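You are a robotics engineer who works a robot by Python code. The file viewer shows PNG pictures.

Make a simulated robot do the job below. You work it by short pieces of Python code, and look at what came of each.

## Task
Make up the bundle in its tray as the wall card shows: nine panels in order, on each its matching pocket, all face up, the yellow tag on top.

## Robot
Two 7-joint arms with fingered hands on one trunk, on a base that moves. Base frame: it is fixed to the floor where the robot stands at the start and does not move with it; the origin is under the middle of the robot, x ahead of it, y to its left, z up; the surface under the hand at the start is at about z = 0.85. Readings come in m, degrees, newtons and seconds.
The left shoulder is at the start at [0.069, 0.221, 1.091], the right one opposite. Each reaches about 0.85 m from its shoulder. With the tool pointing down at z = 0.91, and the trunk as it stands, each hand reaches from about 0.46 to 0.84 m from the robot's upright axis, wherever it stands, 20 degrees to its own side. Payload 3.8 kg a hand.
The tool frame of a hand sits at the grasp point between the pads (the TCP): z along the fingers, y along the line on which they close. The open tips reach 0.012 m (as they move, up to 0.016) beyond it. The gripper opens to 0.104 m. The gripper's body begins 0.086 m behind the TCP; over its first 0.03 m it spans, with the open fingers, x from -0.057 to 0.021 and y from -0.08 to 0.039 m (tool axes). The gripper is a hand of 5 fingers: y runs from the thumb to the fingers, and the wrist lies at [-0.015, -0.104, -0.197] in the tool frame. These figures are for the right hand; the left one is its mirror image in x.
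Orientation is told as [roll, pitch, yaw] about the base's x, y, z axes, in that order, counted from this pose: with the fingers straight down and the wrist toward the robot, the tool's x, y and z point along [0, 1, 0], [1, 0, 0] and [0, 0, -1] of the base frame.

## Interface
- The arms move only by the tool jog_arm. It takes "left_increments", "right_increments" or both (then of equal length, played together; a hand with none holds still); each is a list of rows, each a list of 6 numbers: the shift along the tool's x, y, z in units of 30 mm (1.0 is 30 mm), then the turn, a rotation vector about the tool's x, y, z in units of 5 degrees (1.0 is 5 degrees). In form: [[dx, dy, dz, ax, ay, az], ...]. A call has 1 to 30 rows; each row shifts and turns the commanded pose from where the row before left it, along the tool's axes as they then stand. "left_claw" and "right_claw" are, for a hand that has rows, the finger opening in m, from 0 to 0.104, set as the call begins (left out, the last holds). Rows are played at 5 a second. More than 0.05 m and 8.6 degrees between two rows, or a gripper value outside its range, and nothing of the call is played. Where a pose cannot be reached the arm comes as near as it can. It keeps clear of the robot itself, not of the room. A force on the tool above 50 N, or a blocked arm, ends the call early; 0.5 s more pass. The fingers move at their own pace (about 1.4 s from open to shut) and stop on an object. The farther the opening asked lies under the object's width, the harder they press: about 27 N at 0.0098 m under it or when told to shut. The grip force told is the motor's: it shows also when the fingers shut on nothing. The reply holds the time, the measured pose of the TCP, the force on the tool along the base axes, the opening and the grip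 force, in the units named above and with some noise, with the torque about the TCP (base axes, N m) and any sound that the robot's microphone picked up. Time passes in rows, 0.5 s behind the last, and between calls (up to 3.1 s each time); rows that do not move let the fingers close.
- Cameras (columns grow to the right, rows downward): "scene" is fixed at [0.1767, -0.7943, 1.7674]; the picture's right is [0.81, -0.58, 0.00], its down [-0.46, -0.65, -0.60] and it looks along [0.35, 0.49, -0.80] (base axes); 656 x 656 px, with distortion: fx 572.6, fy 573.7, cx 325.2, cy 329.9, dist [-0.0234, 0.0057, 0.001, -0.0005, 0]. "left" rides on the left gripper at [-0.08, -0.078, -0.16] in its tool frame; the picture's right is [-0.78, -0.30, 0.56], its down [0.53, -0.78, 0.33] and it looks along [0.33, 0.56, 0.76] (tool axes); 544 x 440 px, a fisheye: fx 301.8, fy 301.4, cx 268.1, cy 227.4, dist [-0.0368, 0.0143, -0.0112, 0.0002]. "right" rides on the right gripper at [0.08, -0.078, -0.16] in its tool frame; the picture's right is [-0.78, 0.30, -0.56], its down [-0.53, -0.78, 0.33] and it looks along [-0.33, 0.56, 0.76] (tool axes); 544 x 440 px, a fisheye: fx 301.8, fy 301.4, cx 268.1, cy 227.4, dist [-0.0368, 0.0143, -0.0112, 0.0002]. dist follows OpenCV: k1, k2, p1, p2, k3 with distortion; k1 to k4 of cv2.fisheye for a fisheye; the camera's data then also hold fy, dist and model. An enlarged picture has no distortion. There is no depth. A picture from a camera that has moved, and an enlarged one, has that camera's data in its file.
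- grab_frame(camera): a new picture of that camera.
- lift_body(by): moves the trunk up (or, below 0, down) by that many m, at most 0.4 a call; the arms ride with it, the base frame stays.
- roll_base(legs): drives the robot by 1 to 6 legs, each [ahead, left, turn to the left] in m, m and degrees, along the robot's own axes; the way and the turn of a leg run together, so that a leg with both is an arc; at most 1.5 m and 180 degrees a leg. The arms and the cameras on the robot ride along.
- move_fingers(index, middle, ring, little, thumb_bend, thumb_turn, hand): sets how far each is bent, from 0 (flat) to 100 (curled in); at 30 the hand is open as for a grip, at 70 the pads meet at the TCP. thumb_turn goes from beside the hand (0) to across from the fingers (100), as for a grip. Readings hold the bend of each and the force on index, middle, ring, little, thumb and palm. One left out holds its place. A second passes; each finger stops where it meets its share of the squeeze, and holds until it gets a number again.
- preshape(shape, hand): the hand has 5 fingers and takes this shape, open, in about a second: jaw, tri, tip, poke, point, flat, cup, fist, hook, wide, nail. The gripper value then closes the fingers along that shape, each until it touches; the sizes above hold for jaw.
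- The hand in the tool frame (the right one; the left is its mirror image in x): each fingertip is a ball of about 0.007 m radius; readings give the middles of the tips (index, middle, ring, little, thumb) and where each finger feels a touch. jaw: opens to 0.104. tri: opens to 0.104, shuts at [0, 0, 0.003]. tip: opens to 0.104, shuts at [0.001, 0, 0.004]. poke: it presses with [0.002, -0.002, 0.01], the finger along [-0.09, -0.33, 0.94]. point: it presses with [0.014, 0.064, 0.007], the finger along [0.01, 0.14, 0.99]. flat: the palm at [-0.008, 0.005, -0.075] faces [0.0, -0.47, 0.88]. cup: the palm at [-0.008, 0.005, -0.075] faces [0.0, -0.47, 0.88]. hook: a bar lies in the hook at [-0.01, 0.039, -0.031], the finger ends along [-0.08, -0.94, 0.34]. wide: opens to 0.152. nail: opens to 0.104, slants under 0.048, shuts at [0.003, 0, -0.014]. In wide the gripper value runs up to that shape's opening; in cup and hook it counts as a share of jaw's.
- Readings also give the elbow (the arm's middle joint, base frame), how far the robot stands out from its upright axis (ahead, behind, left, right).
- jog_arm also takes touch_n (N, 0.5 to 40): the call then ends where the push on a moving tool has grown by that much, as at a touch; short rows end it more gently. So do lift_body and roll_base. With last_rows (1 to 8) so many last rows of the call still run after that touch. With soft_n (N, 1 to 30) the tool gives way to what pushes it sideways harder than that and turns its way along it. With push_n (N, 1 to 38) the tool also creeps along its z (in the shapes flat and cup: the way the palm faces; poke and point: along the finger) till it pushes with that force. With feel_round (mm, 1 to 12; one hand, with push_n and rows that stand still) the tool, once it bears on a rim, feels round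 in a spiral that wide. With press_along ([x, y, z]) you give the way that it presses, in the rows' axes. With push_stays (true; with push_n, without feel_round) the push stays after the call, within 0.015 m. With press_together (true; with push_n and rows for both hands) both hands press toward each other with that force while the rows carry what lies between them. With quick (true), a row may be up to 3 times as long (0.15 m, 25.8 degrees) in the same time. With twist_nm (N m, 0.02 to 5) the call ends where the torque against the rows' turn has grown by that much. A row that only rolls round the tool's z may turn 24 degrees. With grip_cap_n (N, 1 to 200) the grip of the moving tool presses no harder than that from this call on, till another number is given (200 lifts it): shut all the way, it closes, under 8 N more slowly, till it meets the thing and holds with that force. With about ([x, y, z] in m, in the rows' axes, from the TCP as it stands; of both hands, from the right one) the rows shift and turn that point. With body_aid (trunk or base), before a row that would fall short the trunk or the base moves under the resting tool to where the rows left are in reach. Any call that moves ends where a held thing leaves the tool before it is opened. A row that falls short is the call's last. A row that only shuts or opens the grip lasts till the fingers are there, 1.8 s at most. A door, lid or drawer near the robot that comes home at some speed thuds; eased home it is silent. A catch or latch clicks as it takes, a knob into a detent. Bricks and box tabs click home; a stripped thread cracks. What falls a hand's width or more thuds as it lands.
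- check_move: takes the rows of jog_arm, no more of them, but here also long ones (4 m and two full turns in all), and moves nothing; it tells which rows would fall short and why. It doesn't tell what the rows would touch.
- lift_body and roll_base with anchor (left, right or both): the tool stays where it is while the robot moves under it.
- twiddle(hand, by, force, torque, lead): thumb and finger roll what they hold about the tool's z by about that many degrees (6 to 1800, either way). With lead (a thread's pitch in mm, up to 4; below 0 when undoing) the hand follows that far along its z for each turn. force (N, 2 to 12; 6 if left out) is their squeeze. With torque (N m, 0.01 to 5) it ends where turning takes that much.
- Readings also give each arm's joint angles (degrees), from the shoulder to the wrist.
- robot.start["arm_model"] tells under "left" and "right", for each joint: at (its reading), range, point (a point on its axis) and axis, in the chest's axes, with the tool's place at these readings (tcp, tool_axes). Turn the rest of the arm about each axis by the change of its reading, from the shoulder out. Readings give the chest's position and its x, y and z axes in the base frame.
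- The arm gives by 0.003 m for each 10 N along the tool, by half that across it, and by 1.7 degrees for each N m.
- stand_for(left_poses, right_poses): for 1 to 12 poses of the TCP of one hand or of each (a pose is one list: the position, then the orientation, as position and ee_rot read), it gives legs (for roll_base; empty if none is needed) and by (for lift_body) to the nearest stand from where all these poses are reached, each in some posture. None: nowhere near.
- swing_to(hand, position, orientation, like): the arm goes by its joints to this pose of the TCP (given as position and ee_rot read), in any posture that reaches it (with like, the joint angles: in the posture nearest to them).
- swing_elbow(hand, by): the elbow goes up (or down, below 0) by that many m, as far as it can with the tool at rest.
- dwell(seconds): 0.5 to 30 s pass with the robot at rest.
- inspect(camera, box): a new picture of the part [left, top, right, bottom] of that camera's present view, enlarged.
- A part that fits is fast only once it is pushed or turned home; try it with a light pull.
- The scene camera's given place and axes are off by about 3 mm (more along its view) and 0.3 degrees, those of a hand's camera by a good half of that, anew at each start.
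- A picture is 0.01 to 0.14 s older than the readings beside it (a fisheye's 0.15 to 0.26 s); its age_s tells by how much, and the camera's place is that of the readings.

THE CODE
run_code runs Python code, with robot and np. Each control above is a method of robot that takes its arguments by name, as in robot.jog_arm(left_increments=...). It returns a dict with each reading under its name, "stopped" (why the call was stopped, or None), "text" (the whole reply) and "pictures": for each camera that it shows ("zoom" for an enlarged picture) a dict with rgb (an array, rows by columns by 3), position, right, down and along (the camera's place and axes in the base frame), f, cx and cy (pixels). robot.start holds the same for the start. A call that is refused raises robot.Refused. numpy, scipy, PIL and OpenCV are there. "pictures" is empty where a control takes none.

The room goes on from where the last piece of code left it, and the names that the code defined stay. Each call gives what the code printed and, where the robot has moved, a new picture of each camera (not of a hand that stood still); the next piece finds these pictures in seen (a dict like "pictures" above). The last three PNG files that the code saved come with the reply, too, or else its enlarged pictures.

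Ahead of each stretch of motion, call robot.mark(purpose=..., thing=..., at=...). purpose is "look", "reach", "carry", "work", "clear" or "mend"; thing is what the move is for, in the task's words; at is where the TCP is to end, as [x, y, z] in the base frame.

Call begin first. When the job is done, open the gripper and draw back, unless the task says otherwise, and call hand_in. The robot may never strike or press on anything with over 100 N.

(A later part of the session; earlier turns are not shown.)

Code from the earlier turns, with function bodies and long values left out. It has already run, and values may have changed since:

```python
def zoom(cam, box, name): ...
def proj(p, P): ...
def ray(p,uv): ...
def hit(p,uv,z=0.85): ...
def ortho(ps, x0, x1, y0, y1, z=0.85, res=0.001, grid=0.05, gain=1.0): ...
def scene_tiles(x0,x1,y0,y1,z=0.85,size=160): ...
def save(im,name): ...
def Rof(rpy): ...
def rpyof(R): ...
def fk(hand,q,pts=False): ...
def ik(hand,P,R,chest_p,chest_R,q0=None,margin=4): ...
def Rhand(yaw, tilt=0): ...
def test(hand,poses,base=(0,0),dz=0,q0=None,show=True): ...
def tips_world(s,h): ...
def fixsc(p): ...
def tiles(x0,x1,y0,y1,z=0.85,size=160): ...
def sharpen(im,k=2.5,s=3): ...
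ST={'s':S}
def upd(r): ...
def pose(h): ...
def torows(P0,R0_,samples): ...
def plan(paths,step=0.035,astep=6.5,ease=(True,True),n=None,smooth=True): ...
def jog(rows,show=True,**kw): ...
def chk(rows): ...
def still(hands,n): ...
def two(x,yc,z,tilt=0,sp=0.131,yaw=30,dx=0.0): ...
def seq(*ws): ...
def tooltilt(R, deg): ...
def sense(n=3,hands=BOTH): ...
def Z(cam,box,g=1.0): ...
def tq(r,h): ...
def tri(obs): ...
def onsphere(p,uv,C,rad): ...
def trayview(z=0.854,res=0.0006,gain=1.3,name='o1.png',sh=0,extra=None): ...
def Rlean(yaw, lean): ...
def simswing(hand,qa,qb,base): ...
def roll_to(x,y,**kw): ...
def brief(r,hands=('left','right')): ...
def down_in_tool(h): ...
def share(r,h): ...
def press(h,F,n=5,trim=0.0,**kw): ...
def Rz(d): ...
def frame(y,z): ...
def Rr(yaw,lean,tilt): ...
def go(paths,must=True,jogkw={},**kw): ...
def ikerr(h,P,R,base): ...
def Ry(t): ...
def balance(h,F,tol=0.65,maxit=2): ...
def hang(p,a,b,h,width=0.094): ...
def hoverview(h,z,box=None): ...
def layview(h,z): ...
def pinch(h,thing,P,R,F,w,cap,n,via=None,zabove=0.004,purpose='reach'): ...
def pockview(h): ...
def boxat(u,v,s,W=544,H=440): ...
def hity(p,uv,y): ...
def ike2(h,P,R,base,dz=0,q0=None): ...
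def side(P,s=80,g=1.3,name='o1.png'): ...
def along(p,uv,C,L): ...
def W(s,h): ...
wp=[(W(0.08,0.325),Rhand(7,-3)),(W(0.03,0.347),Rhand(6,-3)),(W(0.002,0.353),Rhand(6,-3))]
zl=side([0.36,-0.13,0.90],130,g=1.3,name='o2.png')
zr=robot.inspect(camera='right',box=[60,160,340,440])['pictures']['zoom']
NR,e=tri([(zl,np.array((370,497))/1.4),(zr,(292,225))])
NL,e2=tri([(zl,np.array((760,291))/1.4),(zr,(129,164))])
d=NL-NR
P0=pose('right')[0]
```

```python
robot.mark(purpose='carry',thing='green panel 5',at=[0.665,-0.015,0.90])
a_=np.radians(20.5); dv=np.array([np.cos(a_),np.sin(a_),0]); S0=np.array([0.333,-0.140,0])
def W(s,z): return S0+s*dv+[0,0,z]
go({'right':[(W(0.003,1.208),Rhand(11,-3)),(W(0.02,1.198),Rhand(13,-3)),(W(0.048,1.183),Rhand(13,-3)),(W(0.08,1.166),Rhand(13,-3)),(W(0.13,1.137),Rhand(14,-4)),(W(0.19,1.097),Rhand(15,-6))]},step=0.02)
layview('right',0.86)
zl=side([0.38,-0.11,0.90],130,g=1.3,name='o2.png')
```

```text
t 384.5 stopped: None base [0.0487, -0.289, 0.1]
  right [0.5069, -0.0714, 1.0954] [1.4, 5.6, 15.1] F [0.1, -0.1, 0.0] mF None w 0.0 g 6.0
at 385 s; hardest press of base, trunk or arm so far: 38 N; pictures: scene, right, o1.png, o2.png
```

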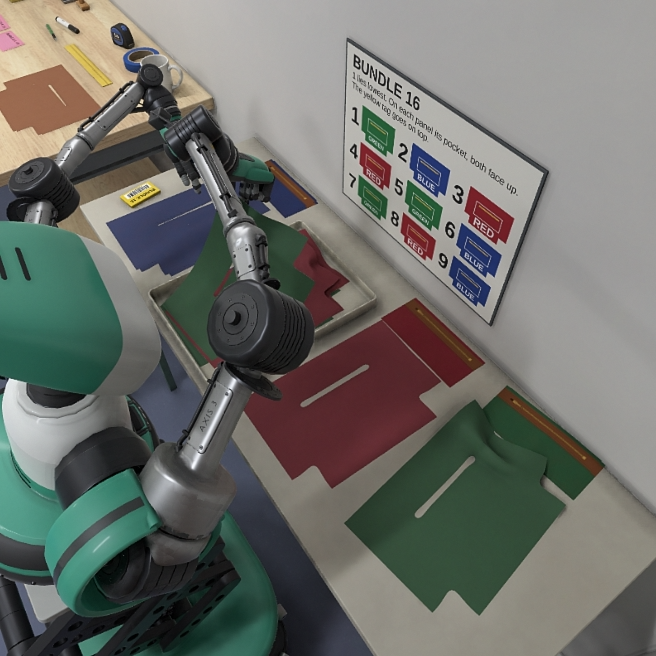

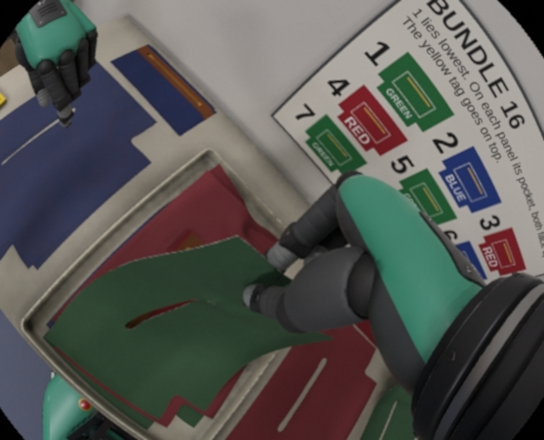

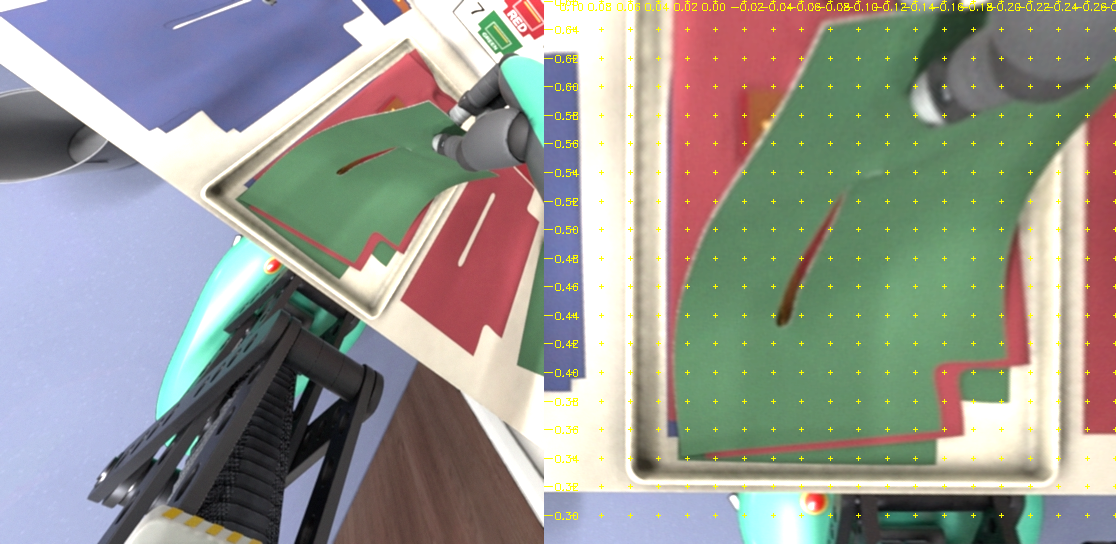

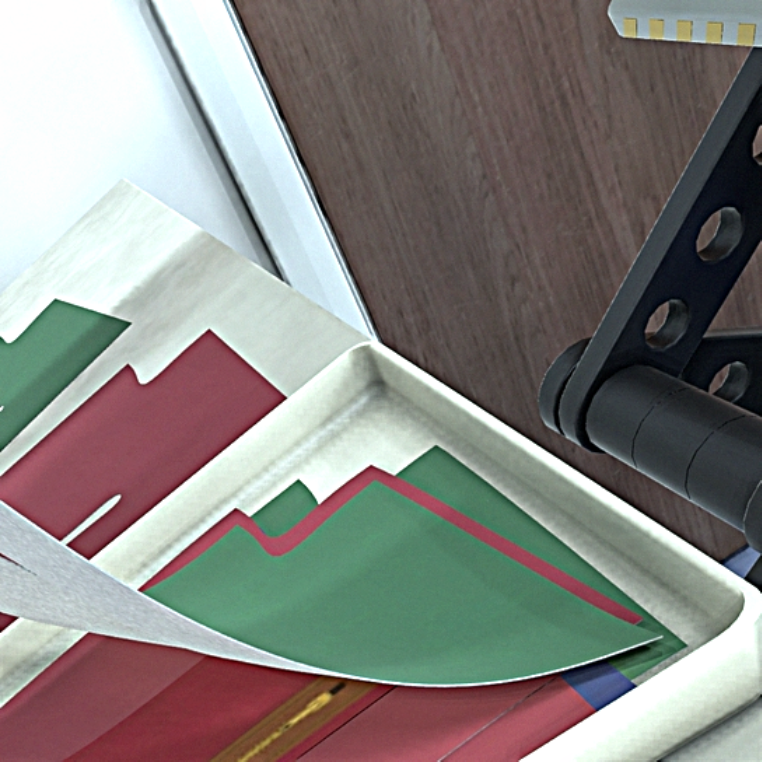

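```python
roll_to(0.05,-0.095,anchor='right')
wp=[((0.562,-0.055,1.045),Rhand(15,-10)),((0.612,-0.036,0.975),Rhand(12,-17)),((0.648,-0.022,0.918),Rhand(8,-24))]
print(chk(plan({'right':wp},step=0.03))[:300])
go({'right':wp},step=0.028)
zl=side([0.55,-0.06,0.89],200,g=1.4,name='o2.png')
T=trayview(z=0.866,gain=1.4,name='o1.png')
```

```text
t 388.9 stopped: None base [0.0499, -0.0968, -0.2]
  left [0.5241, 0.3883, 0.9697] [0.0, -14.0, -87.9] F [0.2, -0.5, -0.1] mF None w 0.0392 g 0.0
  right [0.5082, -0.0778, 1.0961] [1.7, 6.3, 15.5] F [0.0, -0.1, -0.6] mF None w 0.0 g 6.8
every row is in reach
right fingertips at the last pose, as now bent (base frame): [[0.649, -0.019, 0.913], [0.67, -0.032, 0.971], [0.675, -0.048, 0.978], [0.677, -0.06, 0.981], [0.637, -0.024, 0.918]]
t 391.6 stopped: None base [0.0499, -0.0969, -0.2]
  right [0.6482, -0.0227, 0.9176] [3.5, 24.0, 8.7] F [0.0, 0.0, 0.1] mF None w 0.0 g 7.0
at 392 s; hardest press of base, trunk or arm so far: 38 N; pictures: scene, right, left, o2.png, o1.png
```

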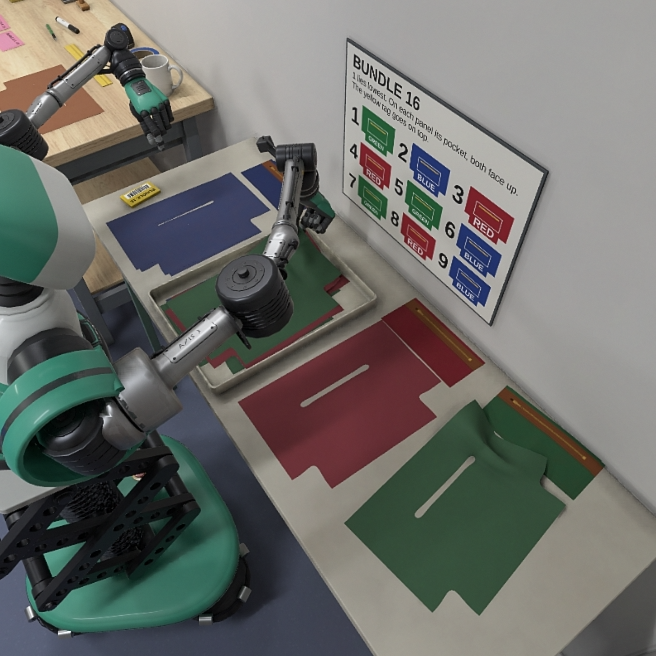

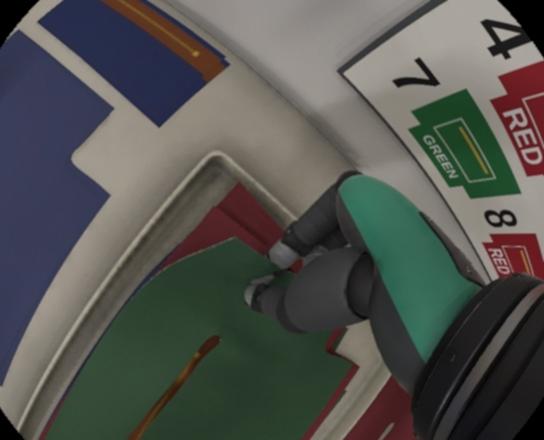

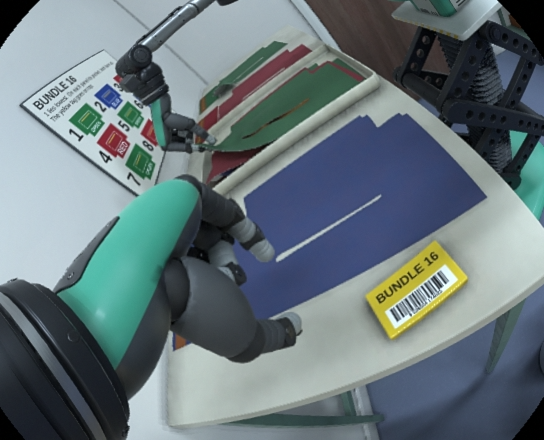

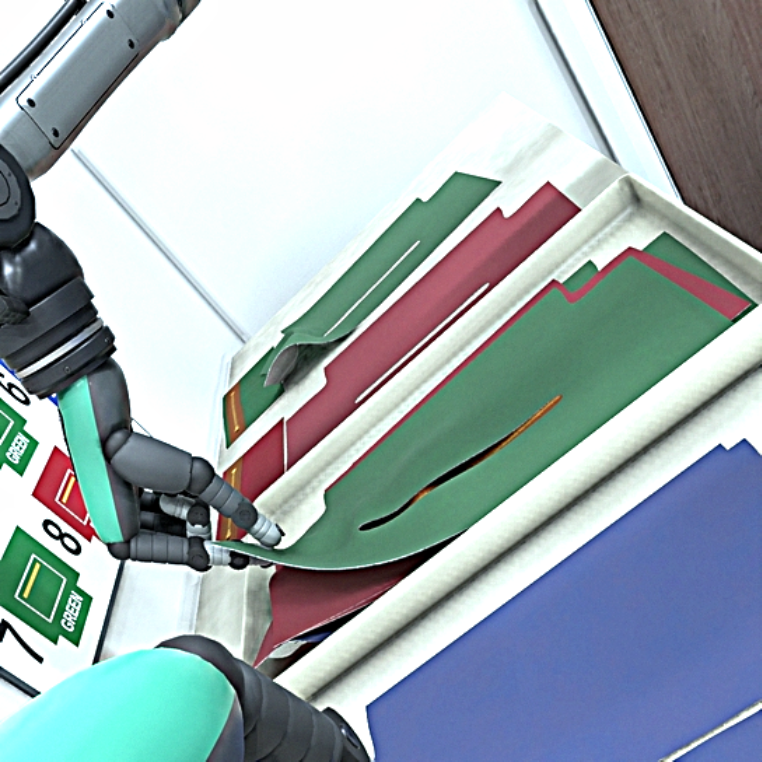

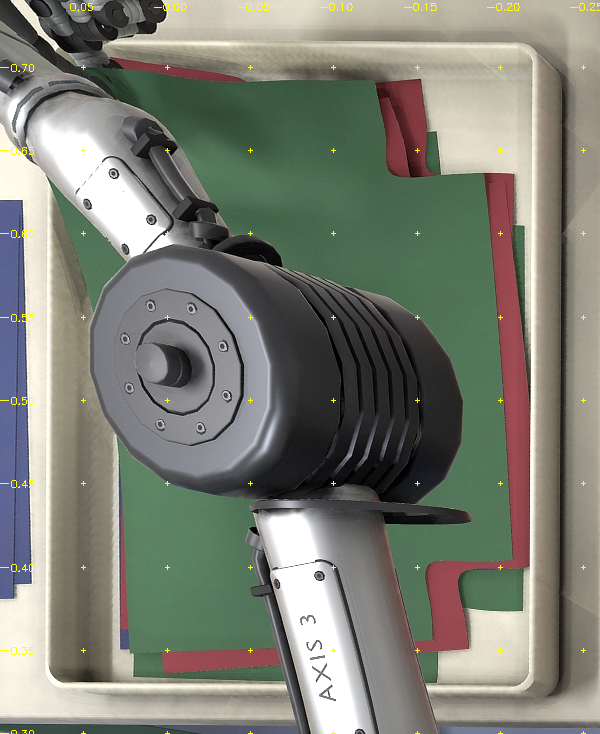

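```python
T=tiles(0.62,0.82,-0.80,-0.48,size=110)
save(sharpen(ortho(T,0.62,0.82,-0.80,-0.48,z=0.854,res=0.0003,gain=2.0,grid=0.02),1),'o2.png')
robot.mark(purpose='clear',thing='green panel 5',at=[0.69,-0.06,0.97])
P,R=pose('right')
rows=plan({'right':[(P+[0.006,0,-0.003],R),(P+[0.026,0,-0.002],R)]},n=5)
jog(rows,right_claw=0.045)
save(Z('right',[120,130,380,390],2.0),'o1.png')
```

```text
t 392.9 stopped: None base [0.0499, -0.0969, -0.2]
  right [0.6747, -0.0233, 0.9155] [3.5, 23.9, 8.7] F [-0.2, 0.4, -0.1] mF None w 0.0438 g 0.1
at 393 s; hardest press of base, trunk or arm so far: 38 N; pictures: scene, right, o2.png, o1.png
```

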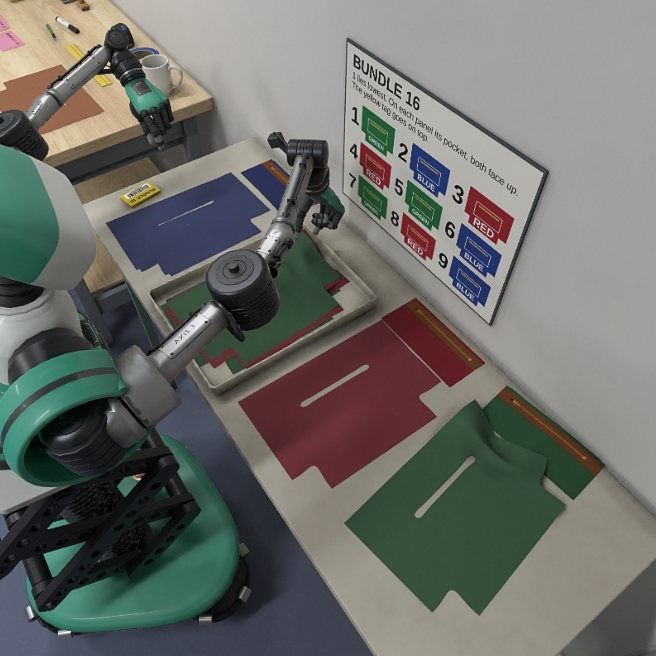

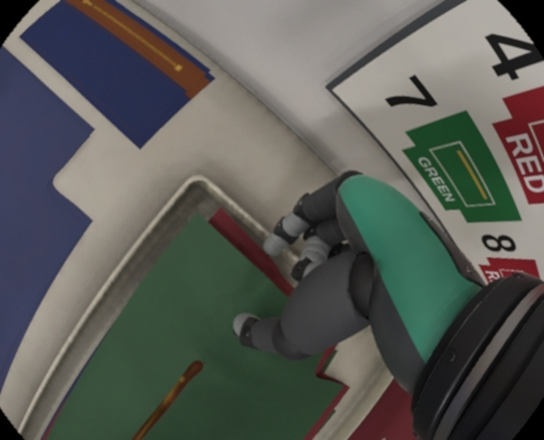

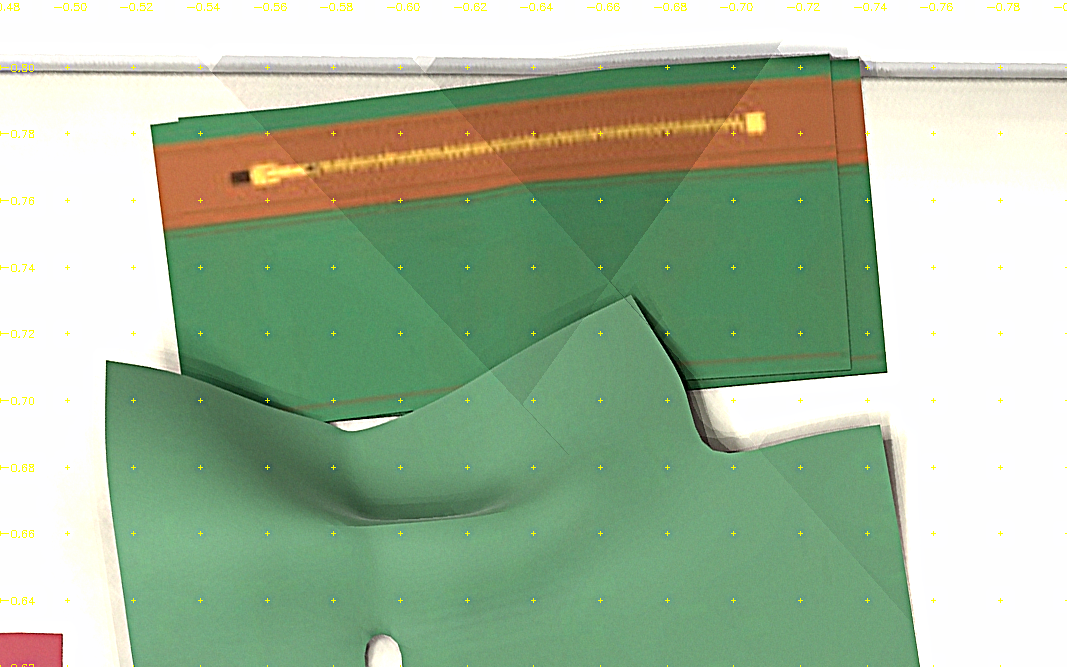

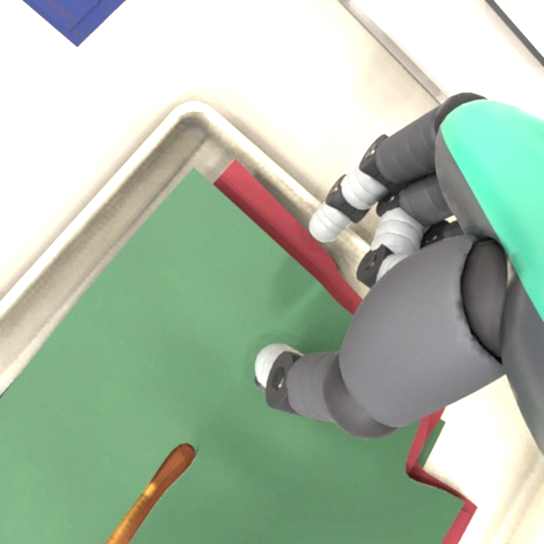

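```python
Pp=np.array([0.754,-0.690,0.862]); Rp=tooltilt(Rlean(-85,25),-0.2)
robot.mark(purpose='reach',thing='green pocket 5',at=[float(v) for v in Pp])
wp=[((0.678,-0.05,0.965),Rhand(2,-18)),((0.665,-0.30,0.99),Rlean(-40,5)),((0.71,-0.59,0.97),Rlean(-78,22)),(Pp+[-0.008,0,0.045],Rp)]
go({'right':wp},step=0.046,astep=7.8)
zr=robot.inspect(camera='right',box=[120,120,400,400])['pictures']['zoom']
save(np.hstack([np.clip(zr['rgb']*2.0,0,255).astype(np.uint8),ortho(zr,0.66,0.66+0.0003*543.5,-0.78,-0.60,z=0.854,res=0.0003,gain=2.0,grid=0.02)[:544]]),'o1.png')
print(ST['s']['right_elbow'])
```

```text
t 397.4 stopped: None base [0.0499, -0.0969, -0.2]
  right [0.7441, -0.6884, 0.9091] [25.0, -0.2, -85.2] F [-0.3, -0.4, -0.3] mF None w 0.0438 g 0.0
[0.3124, -0.5397, 1.1101]
at 397 s; hardest press of base, trunk or arm so far: 38 N; pictures: scene, right, o1.png
```

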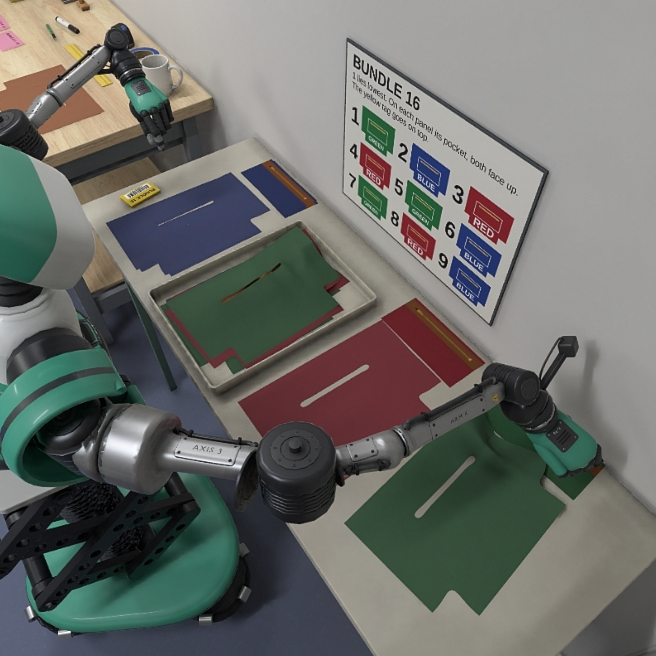

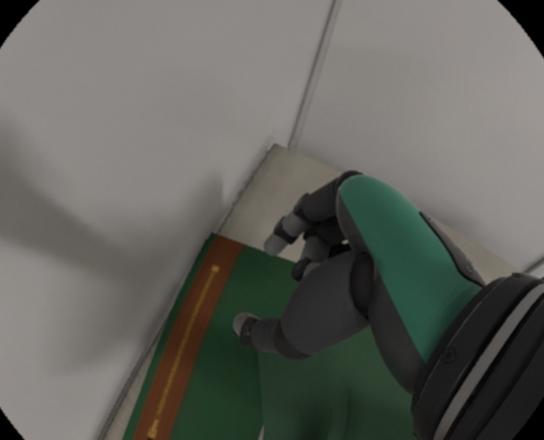

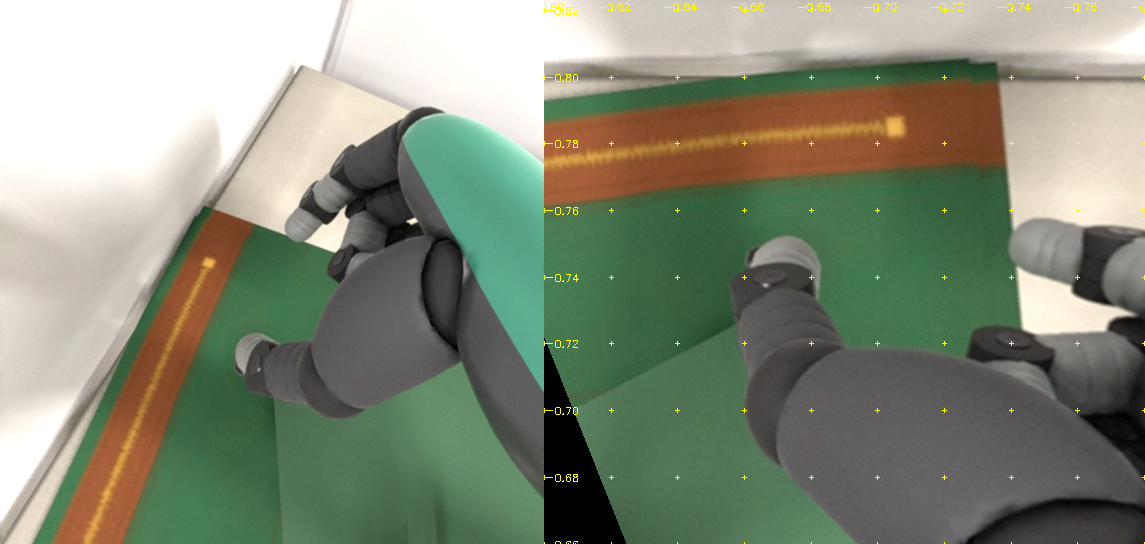

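```python
Pp=np.array([0.754,-0.687,0.8615])
go({'right':[(Pp+[0,0,0.02],Rp),(Pp+[0,0,0.004],Rp)]},step=0.016,jogkw={'grip_cap_n':6})
balance('right',2.6)
robot.mark(purpose='work',thing='green pocket 5',at=[float(v) for v in Pp])
press('right',2.6,n=10,right_claw=0.0,grip_cap_n=6)
save(sharpen(Z('right',[150,170,370,390],2.2),1),'o1.png')
save(sharpen(Z('scene',[490,390,620,520],2.0),1),'o2.png')
```

```text
t 398.6 stopped: None base [0.0499, -0.0969, -0.2]
  right [0.7551, -0.6867, 0.8625] [25.1, -0.2, -85.1] F [-0.5, 0.7, 1.1] mF None w 0.0438 g 0.0
t 400.3 stopped: None base [0.0499, -0.0969, -0.2]
  right [0.7532, -0.6865, 0.8628] [25.1, -0.1, -85.1] F [0.7, 0.2, 3.5] mF [-0.16, 0.43, 2.34] w 0.0438 g 0.1
     right Fz 3.5 tau -0.019 index-thumb -0.5 N  tilt -0.10  tips [0.0002, 0.0287, 0.0044] [-0.0003, -0.0307, 0.0032]
t 402.9 stopped: None base [0.0499, -0.0969, -0.2]
  right [0.7537, -0.6867, 0.8644] [25.1, -0.1, -85.1] F [-0.7, 0.3, 3.3] mF [-0.11, 0.33, 2.58] w 0.0 g 5.7
     right Fz 3.3 tau -0.081 index-thumb -12.8 N  tilt -0.10  tips [0.0008, 0.0055, 0.0053] [0.0008, -0.0068, 0.0033]
at 403 s; hardest press of base, trunk or arm so far: 38 N; pictures: scene, right, o1.png, o2.png
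```

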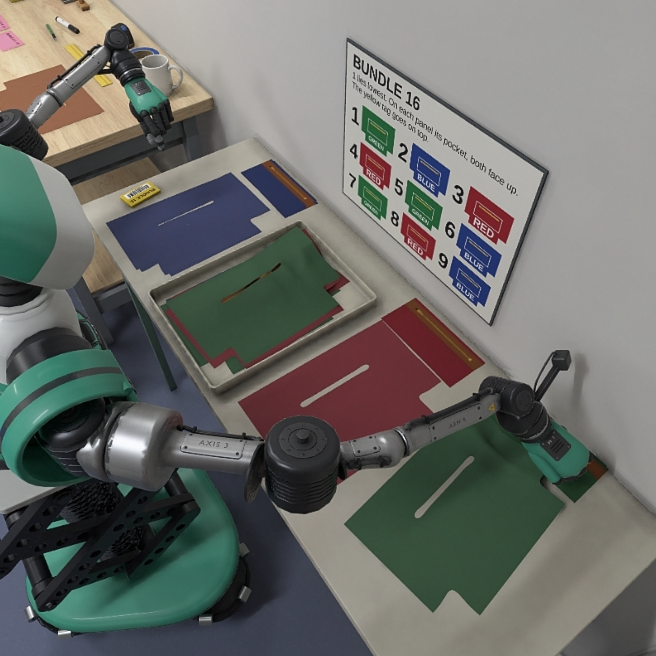

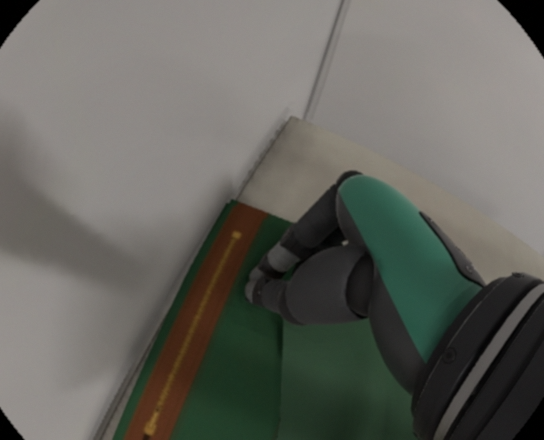

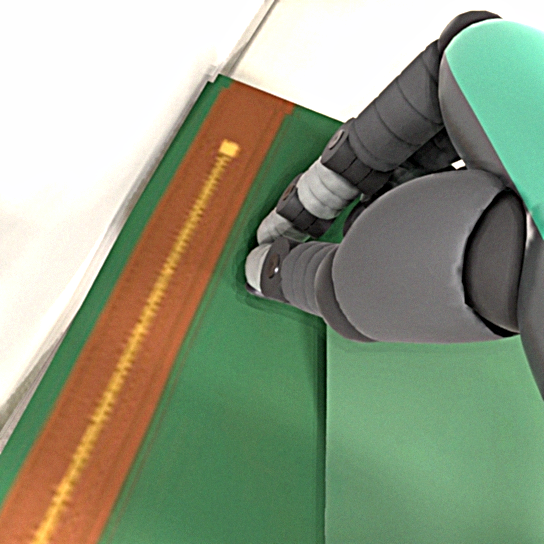

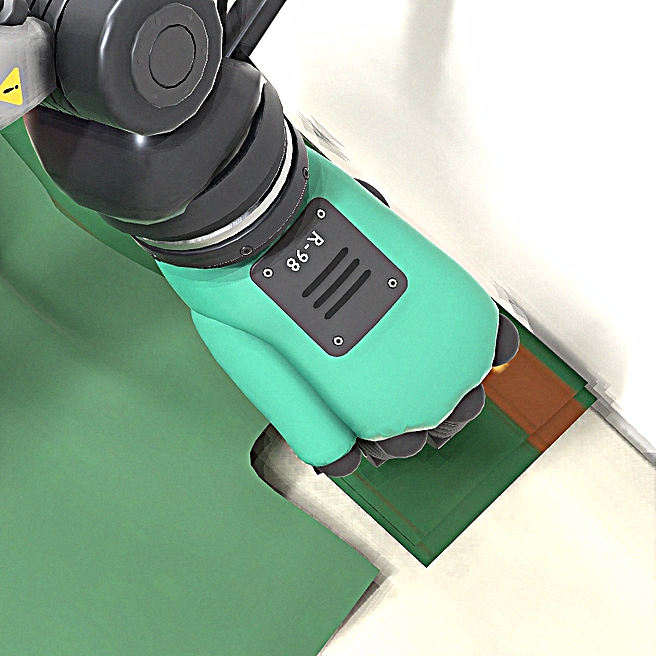

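```python
Pp=np.array([0.753,-0.681,0.8625])
robot.mark(purpose='mend',thing='green pocket 5',at=[float(v) for v in Pp])
P,R=pose('right')
jog(plan({'right':[(P+[0,0.003,0.012],Rp)]},n=2))
jog(plan({'right':[(Pp+[0,0,0.014],Rp),(Pp+[0,0,0.003],Rp)]},n=6),right_claw=0.058)
balance('right',3.2)
robot.mark(purpose='work',thing='green pocket 5',at=[float(v) for v in Pp])
press('right',3.2,n=12,right_claw=0.0,grip_cap_n=6)
save(sharpen(Z('right',[150,170,370,390],2.2),1),'o1.png')
save(sharpen(Z('scene',[490,390,620,520],2.0),1),'o2.png')
```

```text
t 404.2 stopped: None base [0.0499, -0.0969, -0.2]
  right [0.7545, -0.6839, 0.8732] [24.9, -0.2, -85.0] F [-0.3, -0.4, 0.6] mF None w 0.0 g 5.9
t 405.8 stopped: None base [0.0499, -0.0969, -0.2]
  right [0.7522, -0.6833, 0.8651] [25.0, -0.2, -85.2] F [1.0, -0.4, 0.2] mF None w 0.0564 g 0.1
t 407.6 stopped: None base [0.0499, -0.0969, -0.2]
  right [0.7525, -0.6816, 0.8628] [25.1, -0.2, -85.1] F [-0.7, -0.8, 5.9] mF [-0.12, -0.28, 2.53] w 0.0602 g 0.1
   {'right_touch': [None, None, None, None, [-0.0052, -0.0405, 0.0115]]}
     right Fz 5.9 tau -0.149 index-thumb -4.1 N  tilt -0.20  tips [0.0001, 0.0355, 0.0042] [0.0007, -0.0362, 0.0043]
t 408.9 stopped: None base [0.0499, -0.0969, -0.2]
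  right [0.7526, -0.6812, 0.8626] [25.0, -0.3, -85.1] F [-0.2, 0.6, 3.4] mF [0.04, -0.17, 2.7] w 0.0412 g 1.2
   {'right_touch': [None, None, None, None, [-0.0048, -0.0312, 0.0113]]}
     right Fz 3.4 tau 0.050 index-thumb 1.8 N  tilt -0.30  tips [0.0015, 0.0275, 0.0036] [0.0009, -0.0288, 0.0033]
t 411.8 stopped: None base [0.0499, -0.0969, -0.2]
  right [0.7528, -0.6803, 0.862] [25.0, -0.3, -85.1] F [0.6, 0.7, 2.8] mF [0.13, 0.49, 2.79] w 0.012 g 6.3
   {'right_touch': [None, None, None, None, [-0.0041, -0.0106, 0.0096]]}
     right Fz 2.8 tau -0.007 index-thumb -0.5 N  tilt -0.30  tips [0.002, 0.0079, 0.0021] [0.0005, -0.0102, 0.0022]
at 412 s; hardest press of base, trunk or arm so far: 38 N; pictures: scene, right, o1.png, o2.png
```

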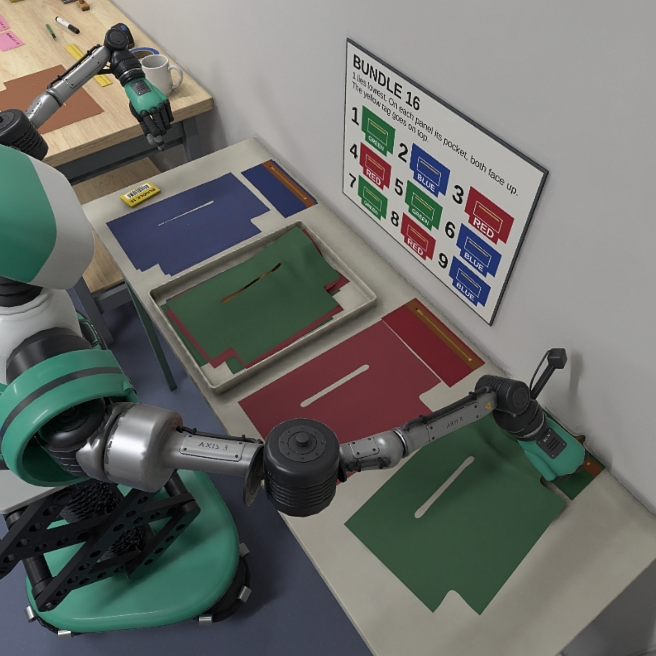

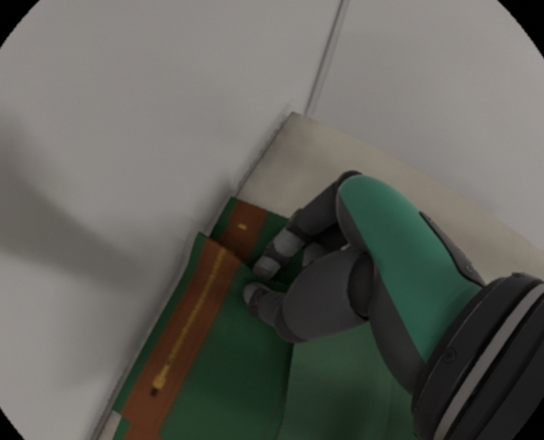

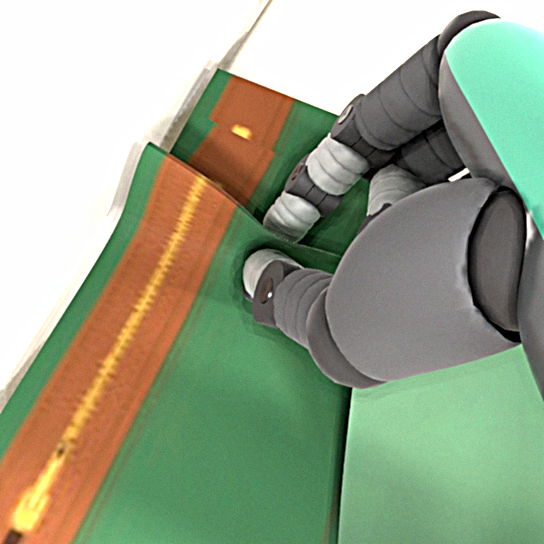

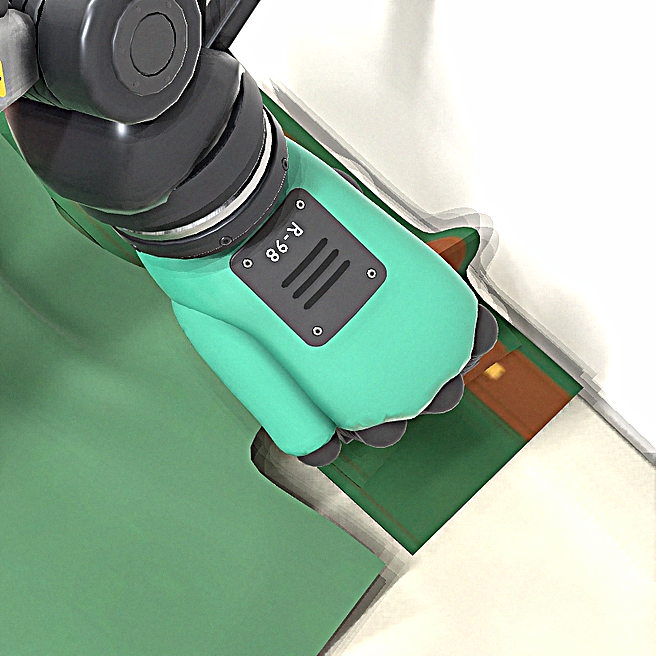

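```python
robot.mark(purpose='carry',thing='green pocket 5',at=[0.567,-0.068,0.90])
P,R=pose('right')
go({'right':[(P+[-0.001,0.001,0.012],Rp),(P+[-0.006,0.012,0.06],Rp),(P+[-0.015,0.045,0.125],Rp)]},step=0.018)
save(sharpen(Z('right',[100,160,380,440],2.2),1),'o1.png')
save(sharpen(Z('scene',[450,350,620,520],2.0),1),'o2.png')
```

```text
t 414.1 stopped: None base [0.0499, -0.0969, -0.2]
  right [0.7374, -0.6367, 0.985] [25.0, -0.2, -85.1] F [-0.2, -0.1, 0.5] mF None w 0.0073 g 3.4
at 414 s; hardest press of base, trunk or arm so far: 38 N; pictures: scene, right, o1.png, o2.png
```

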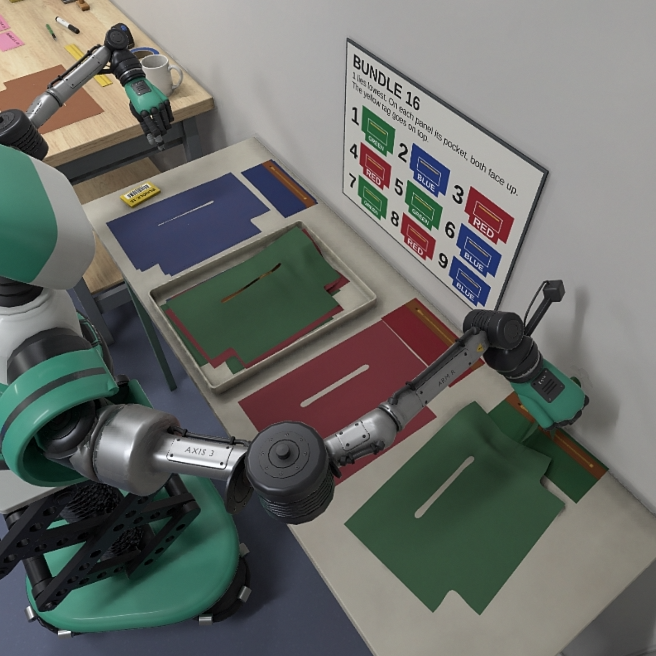

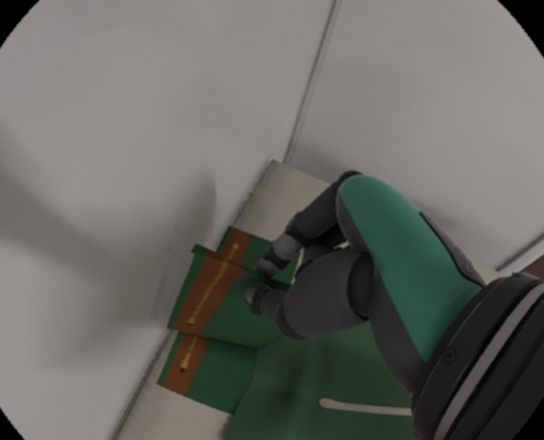

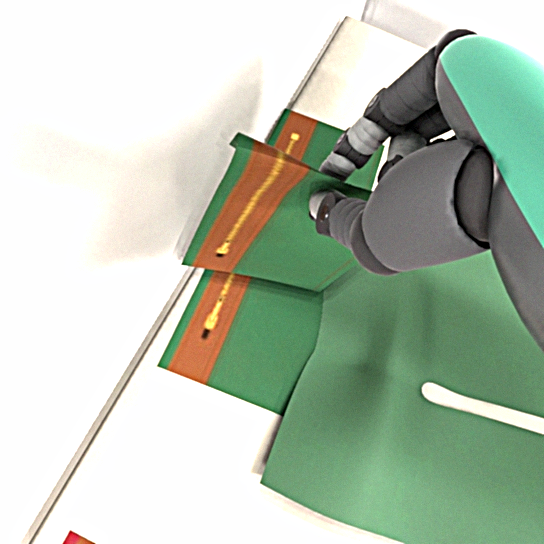

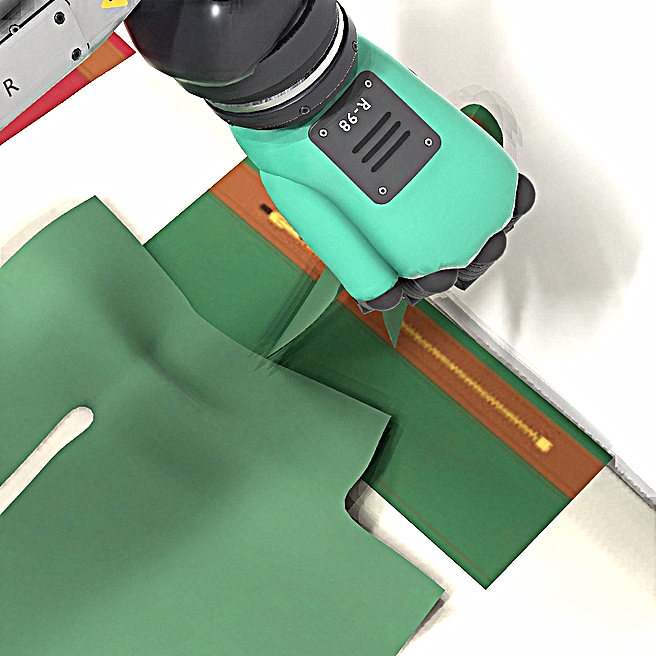

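```python
Re=Ry(3)@Rz(78)@Rlean(-90,22)
wp=[((0.725,-0.615,1.035),Rp),((0.65,-0.47,1.08),Rz(22)@Rlean(-90,24)),((0.53,-0.19,1.085),Rz(62)@Rlean(-90,22)),((0.445,-0.07,1.05),Re)]
go({'right':wp},step=0.04,astep=7)
robot.dwell(seconds=0.5)
zr,zs=pockview('right')
zl=side([0.44,-0.07,0.93],150,g=1.4,name='o2.png')
print(ST['s']['right_gripper_width'],ST['s']['right_grasp_force'])
```

```text
t 420.0 stopped: None base [0.0499, -0.0969, -0.2]
  right [0.4453, -0.0685, 1.0506] [22.7, -2.9, -12.2] F [0.1, 0.2, 0.6] mF None w 0.0063 g 2.6
0.0063 2.6
at 420 s; hardest press of base, trunk or arm so far: 38 N; pictures: scene, right, o1.png, o2.png
```

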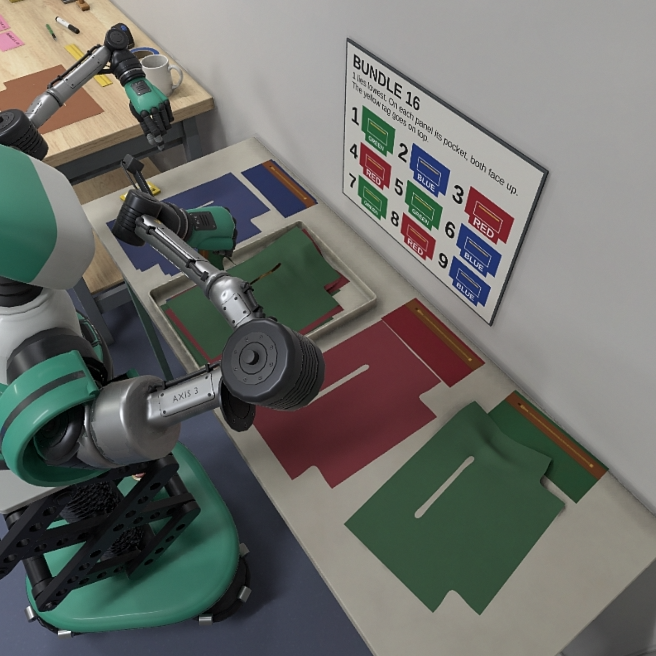

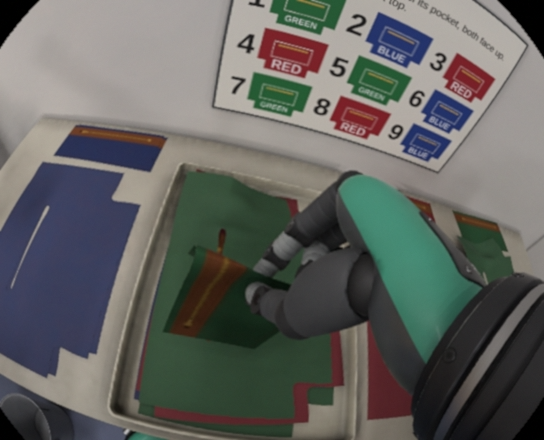

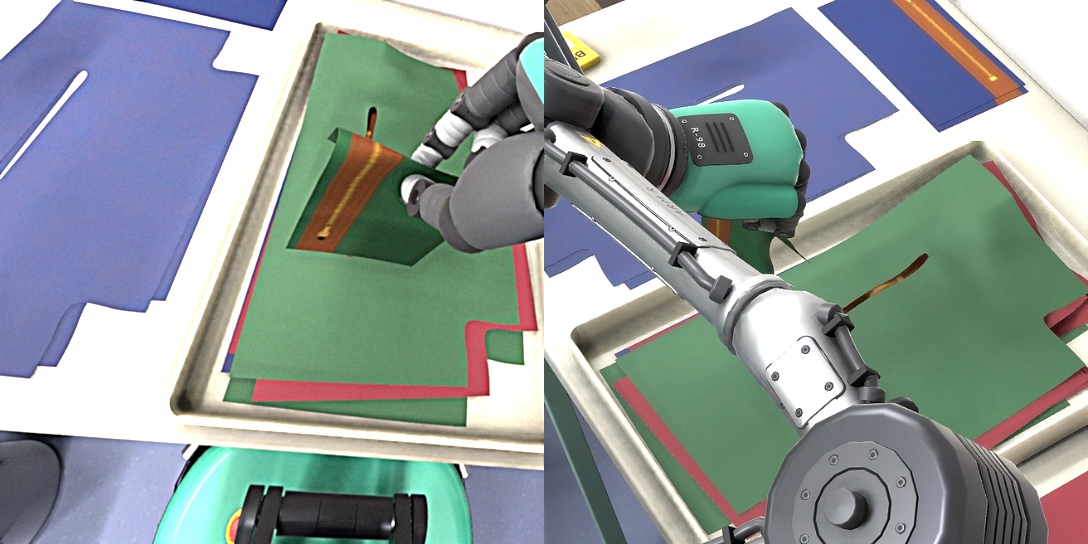

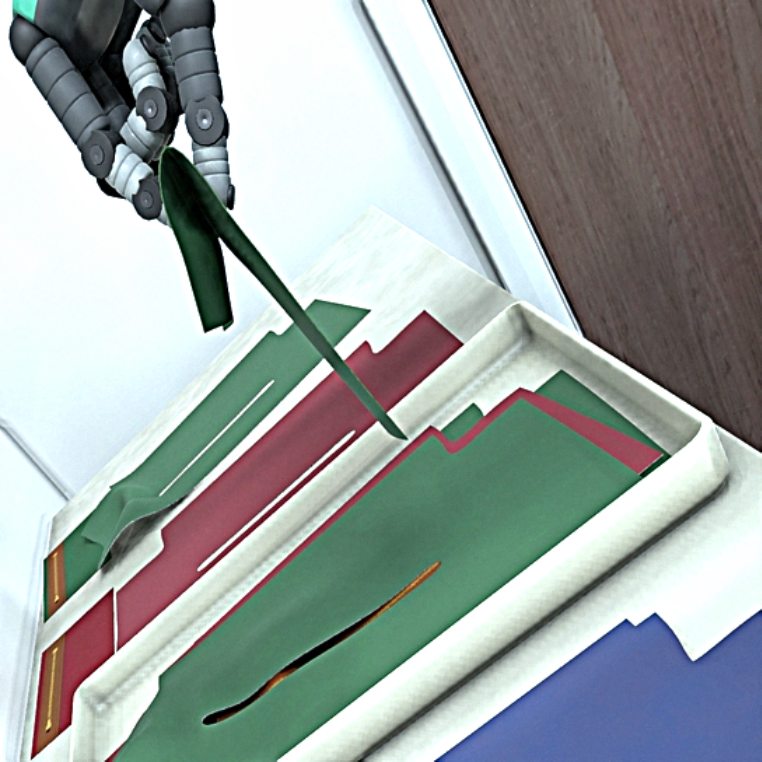

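```python
rel,ang=hang(zr,(286,248),(411,266),'right')
C=pose('right')[0]
for nm,uv,y in [('bottom',(403,437),-0.025),('flap tip L',(205,332),-0.02),('flap tip R',(231,323),-0.11),('crest',(170,150),-0.02),('index tip',(172,212),-0.068),('thumb tip',(215,205),-0.068)]:
    print(nm,np.round(hity(zl,np.array(uv)/1.4,y)-C,3))
print('slot far',np.round(tri([(zr,(372,108)),(zl,np.array((205,722))/1.4),(zs,np.array((926-544,256))*656/544)])[0],3))
print('slot near',np.round(hit(zl,np.array((440,563))/1.4,0.864),3), np.round(tri([(zr,(349,257)),(zl,np.array((440,563))/1.4)])[0],3))
print(Ry(10))
```

```text
left [0.431 0.004 0.921] right [ 0.431 -0.09   0.921] mid-rel [-0.015  0.026 -0.13 ] len 0.133 turned -0.1
bottom [-0.019  0.044 -0.12 ]
flap tip L [ 0.026  0.049 -0.03 ]
flap tip R [ 0.018 -0.042 -0.05 ]
crest [-0.003  0.049  0.023]
index tip [0.011 0.001 0.004]
thumb tip [-0.006  0.001 -0.006]
slot far [ 0.594 -0.035  0.88 ]
slot near [ 0.443 -0.037  0.864] [ 0.443 -0.043  0.862]
[[ 0.98480775 -0.         -0.17364818]
 [ 0.          1.         -0.        ]
 [ 0.17364818  0.          0.98480775]]
at 420 s; hardest press of base, trunk or arm so far: 38 N; pictures: none, as the robot has not moved
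```

```python
R0=Rz(79)@Rlean(-90,12)
wp=[((0.44,-0.068,1.012),Ry(2)@R0),((0.446,-0.068,0.994),Ry(2)@R0),((0.478,-0.068,0.975),Ry(6)@R0),((0.52,-0.067,0.945),Ry(15)@R0),((0.548,-0.066,0.912),Ry(22)@R0)]
go({'right':wp},step=0.018,astep=5)
zl=side([0.53,-0.06,0.90],110,g=1.4,name='o2.png')
zr=robot.inspect(camera='right',box=[60,160,340,440])['pictures']['zoom']
save(np.hstack([np.clip(zr['rgb']*2.0,0,255).astype(np.uint8),ortho(zr,0.36,0.36+0.0005*543.5,-0.20,0.06,z=0.864,res=0.0005,gain=2.0,grid=0.02)[:544]]),'o1.png')
```

```text
t 424.0 stopped: None base [0.0499, -0.0969, -0.2]
  right [0.5505, -0.08, 0.9146] [2.6, -23.0, 3.9] F [0.3, -0.3, 0.4] mF None w 0.0064 g 2.8
at 424 s; hardest press of base, trunk or arm so far: 38 N; pictures: scene, right, o2.png, o1.png
```

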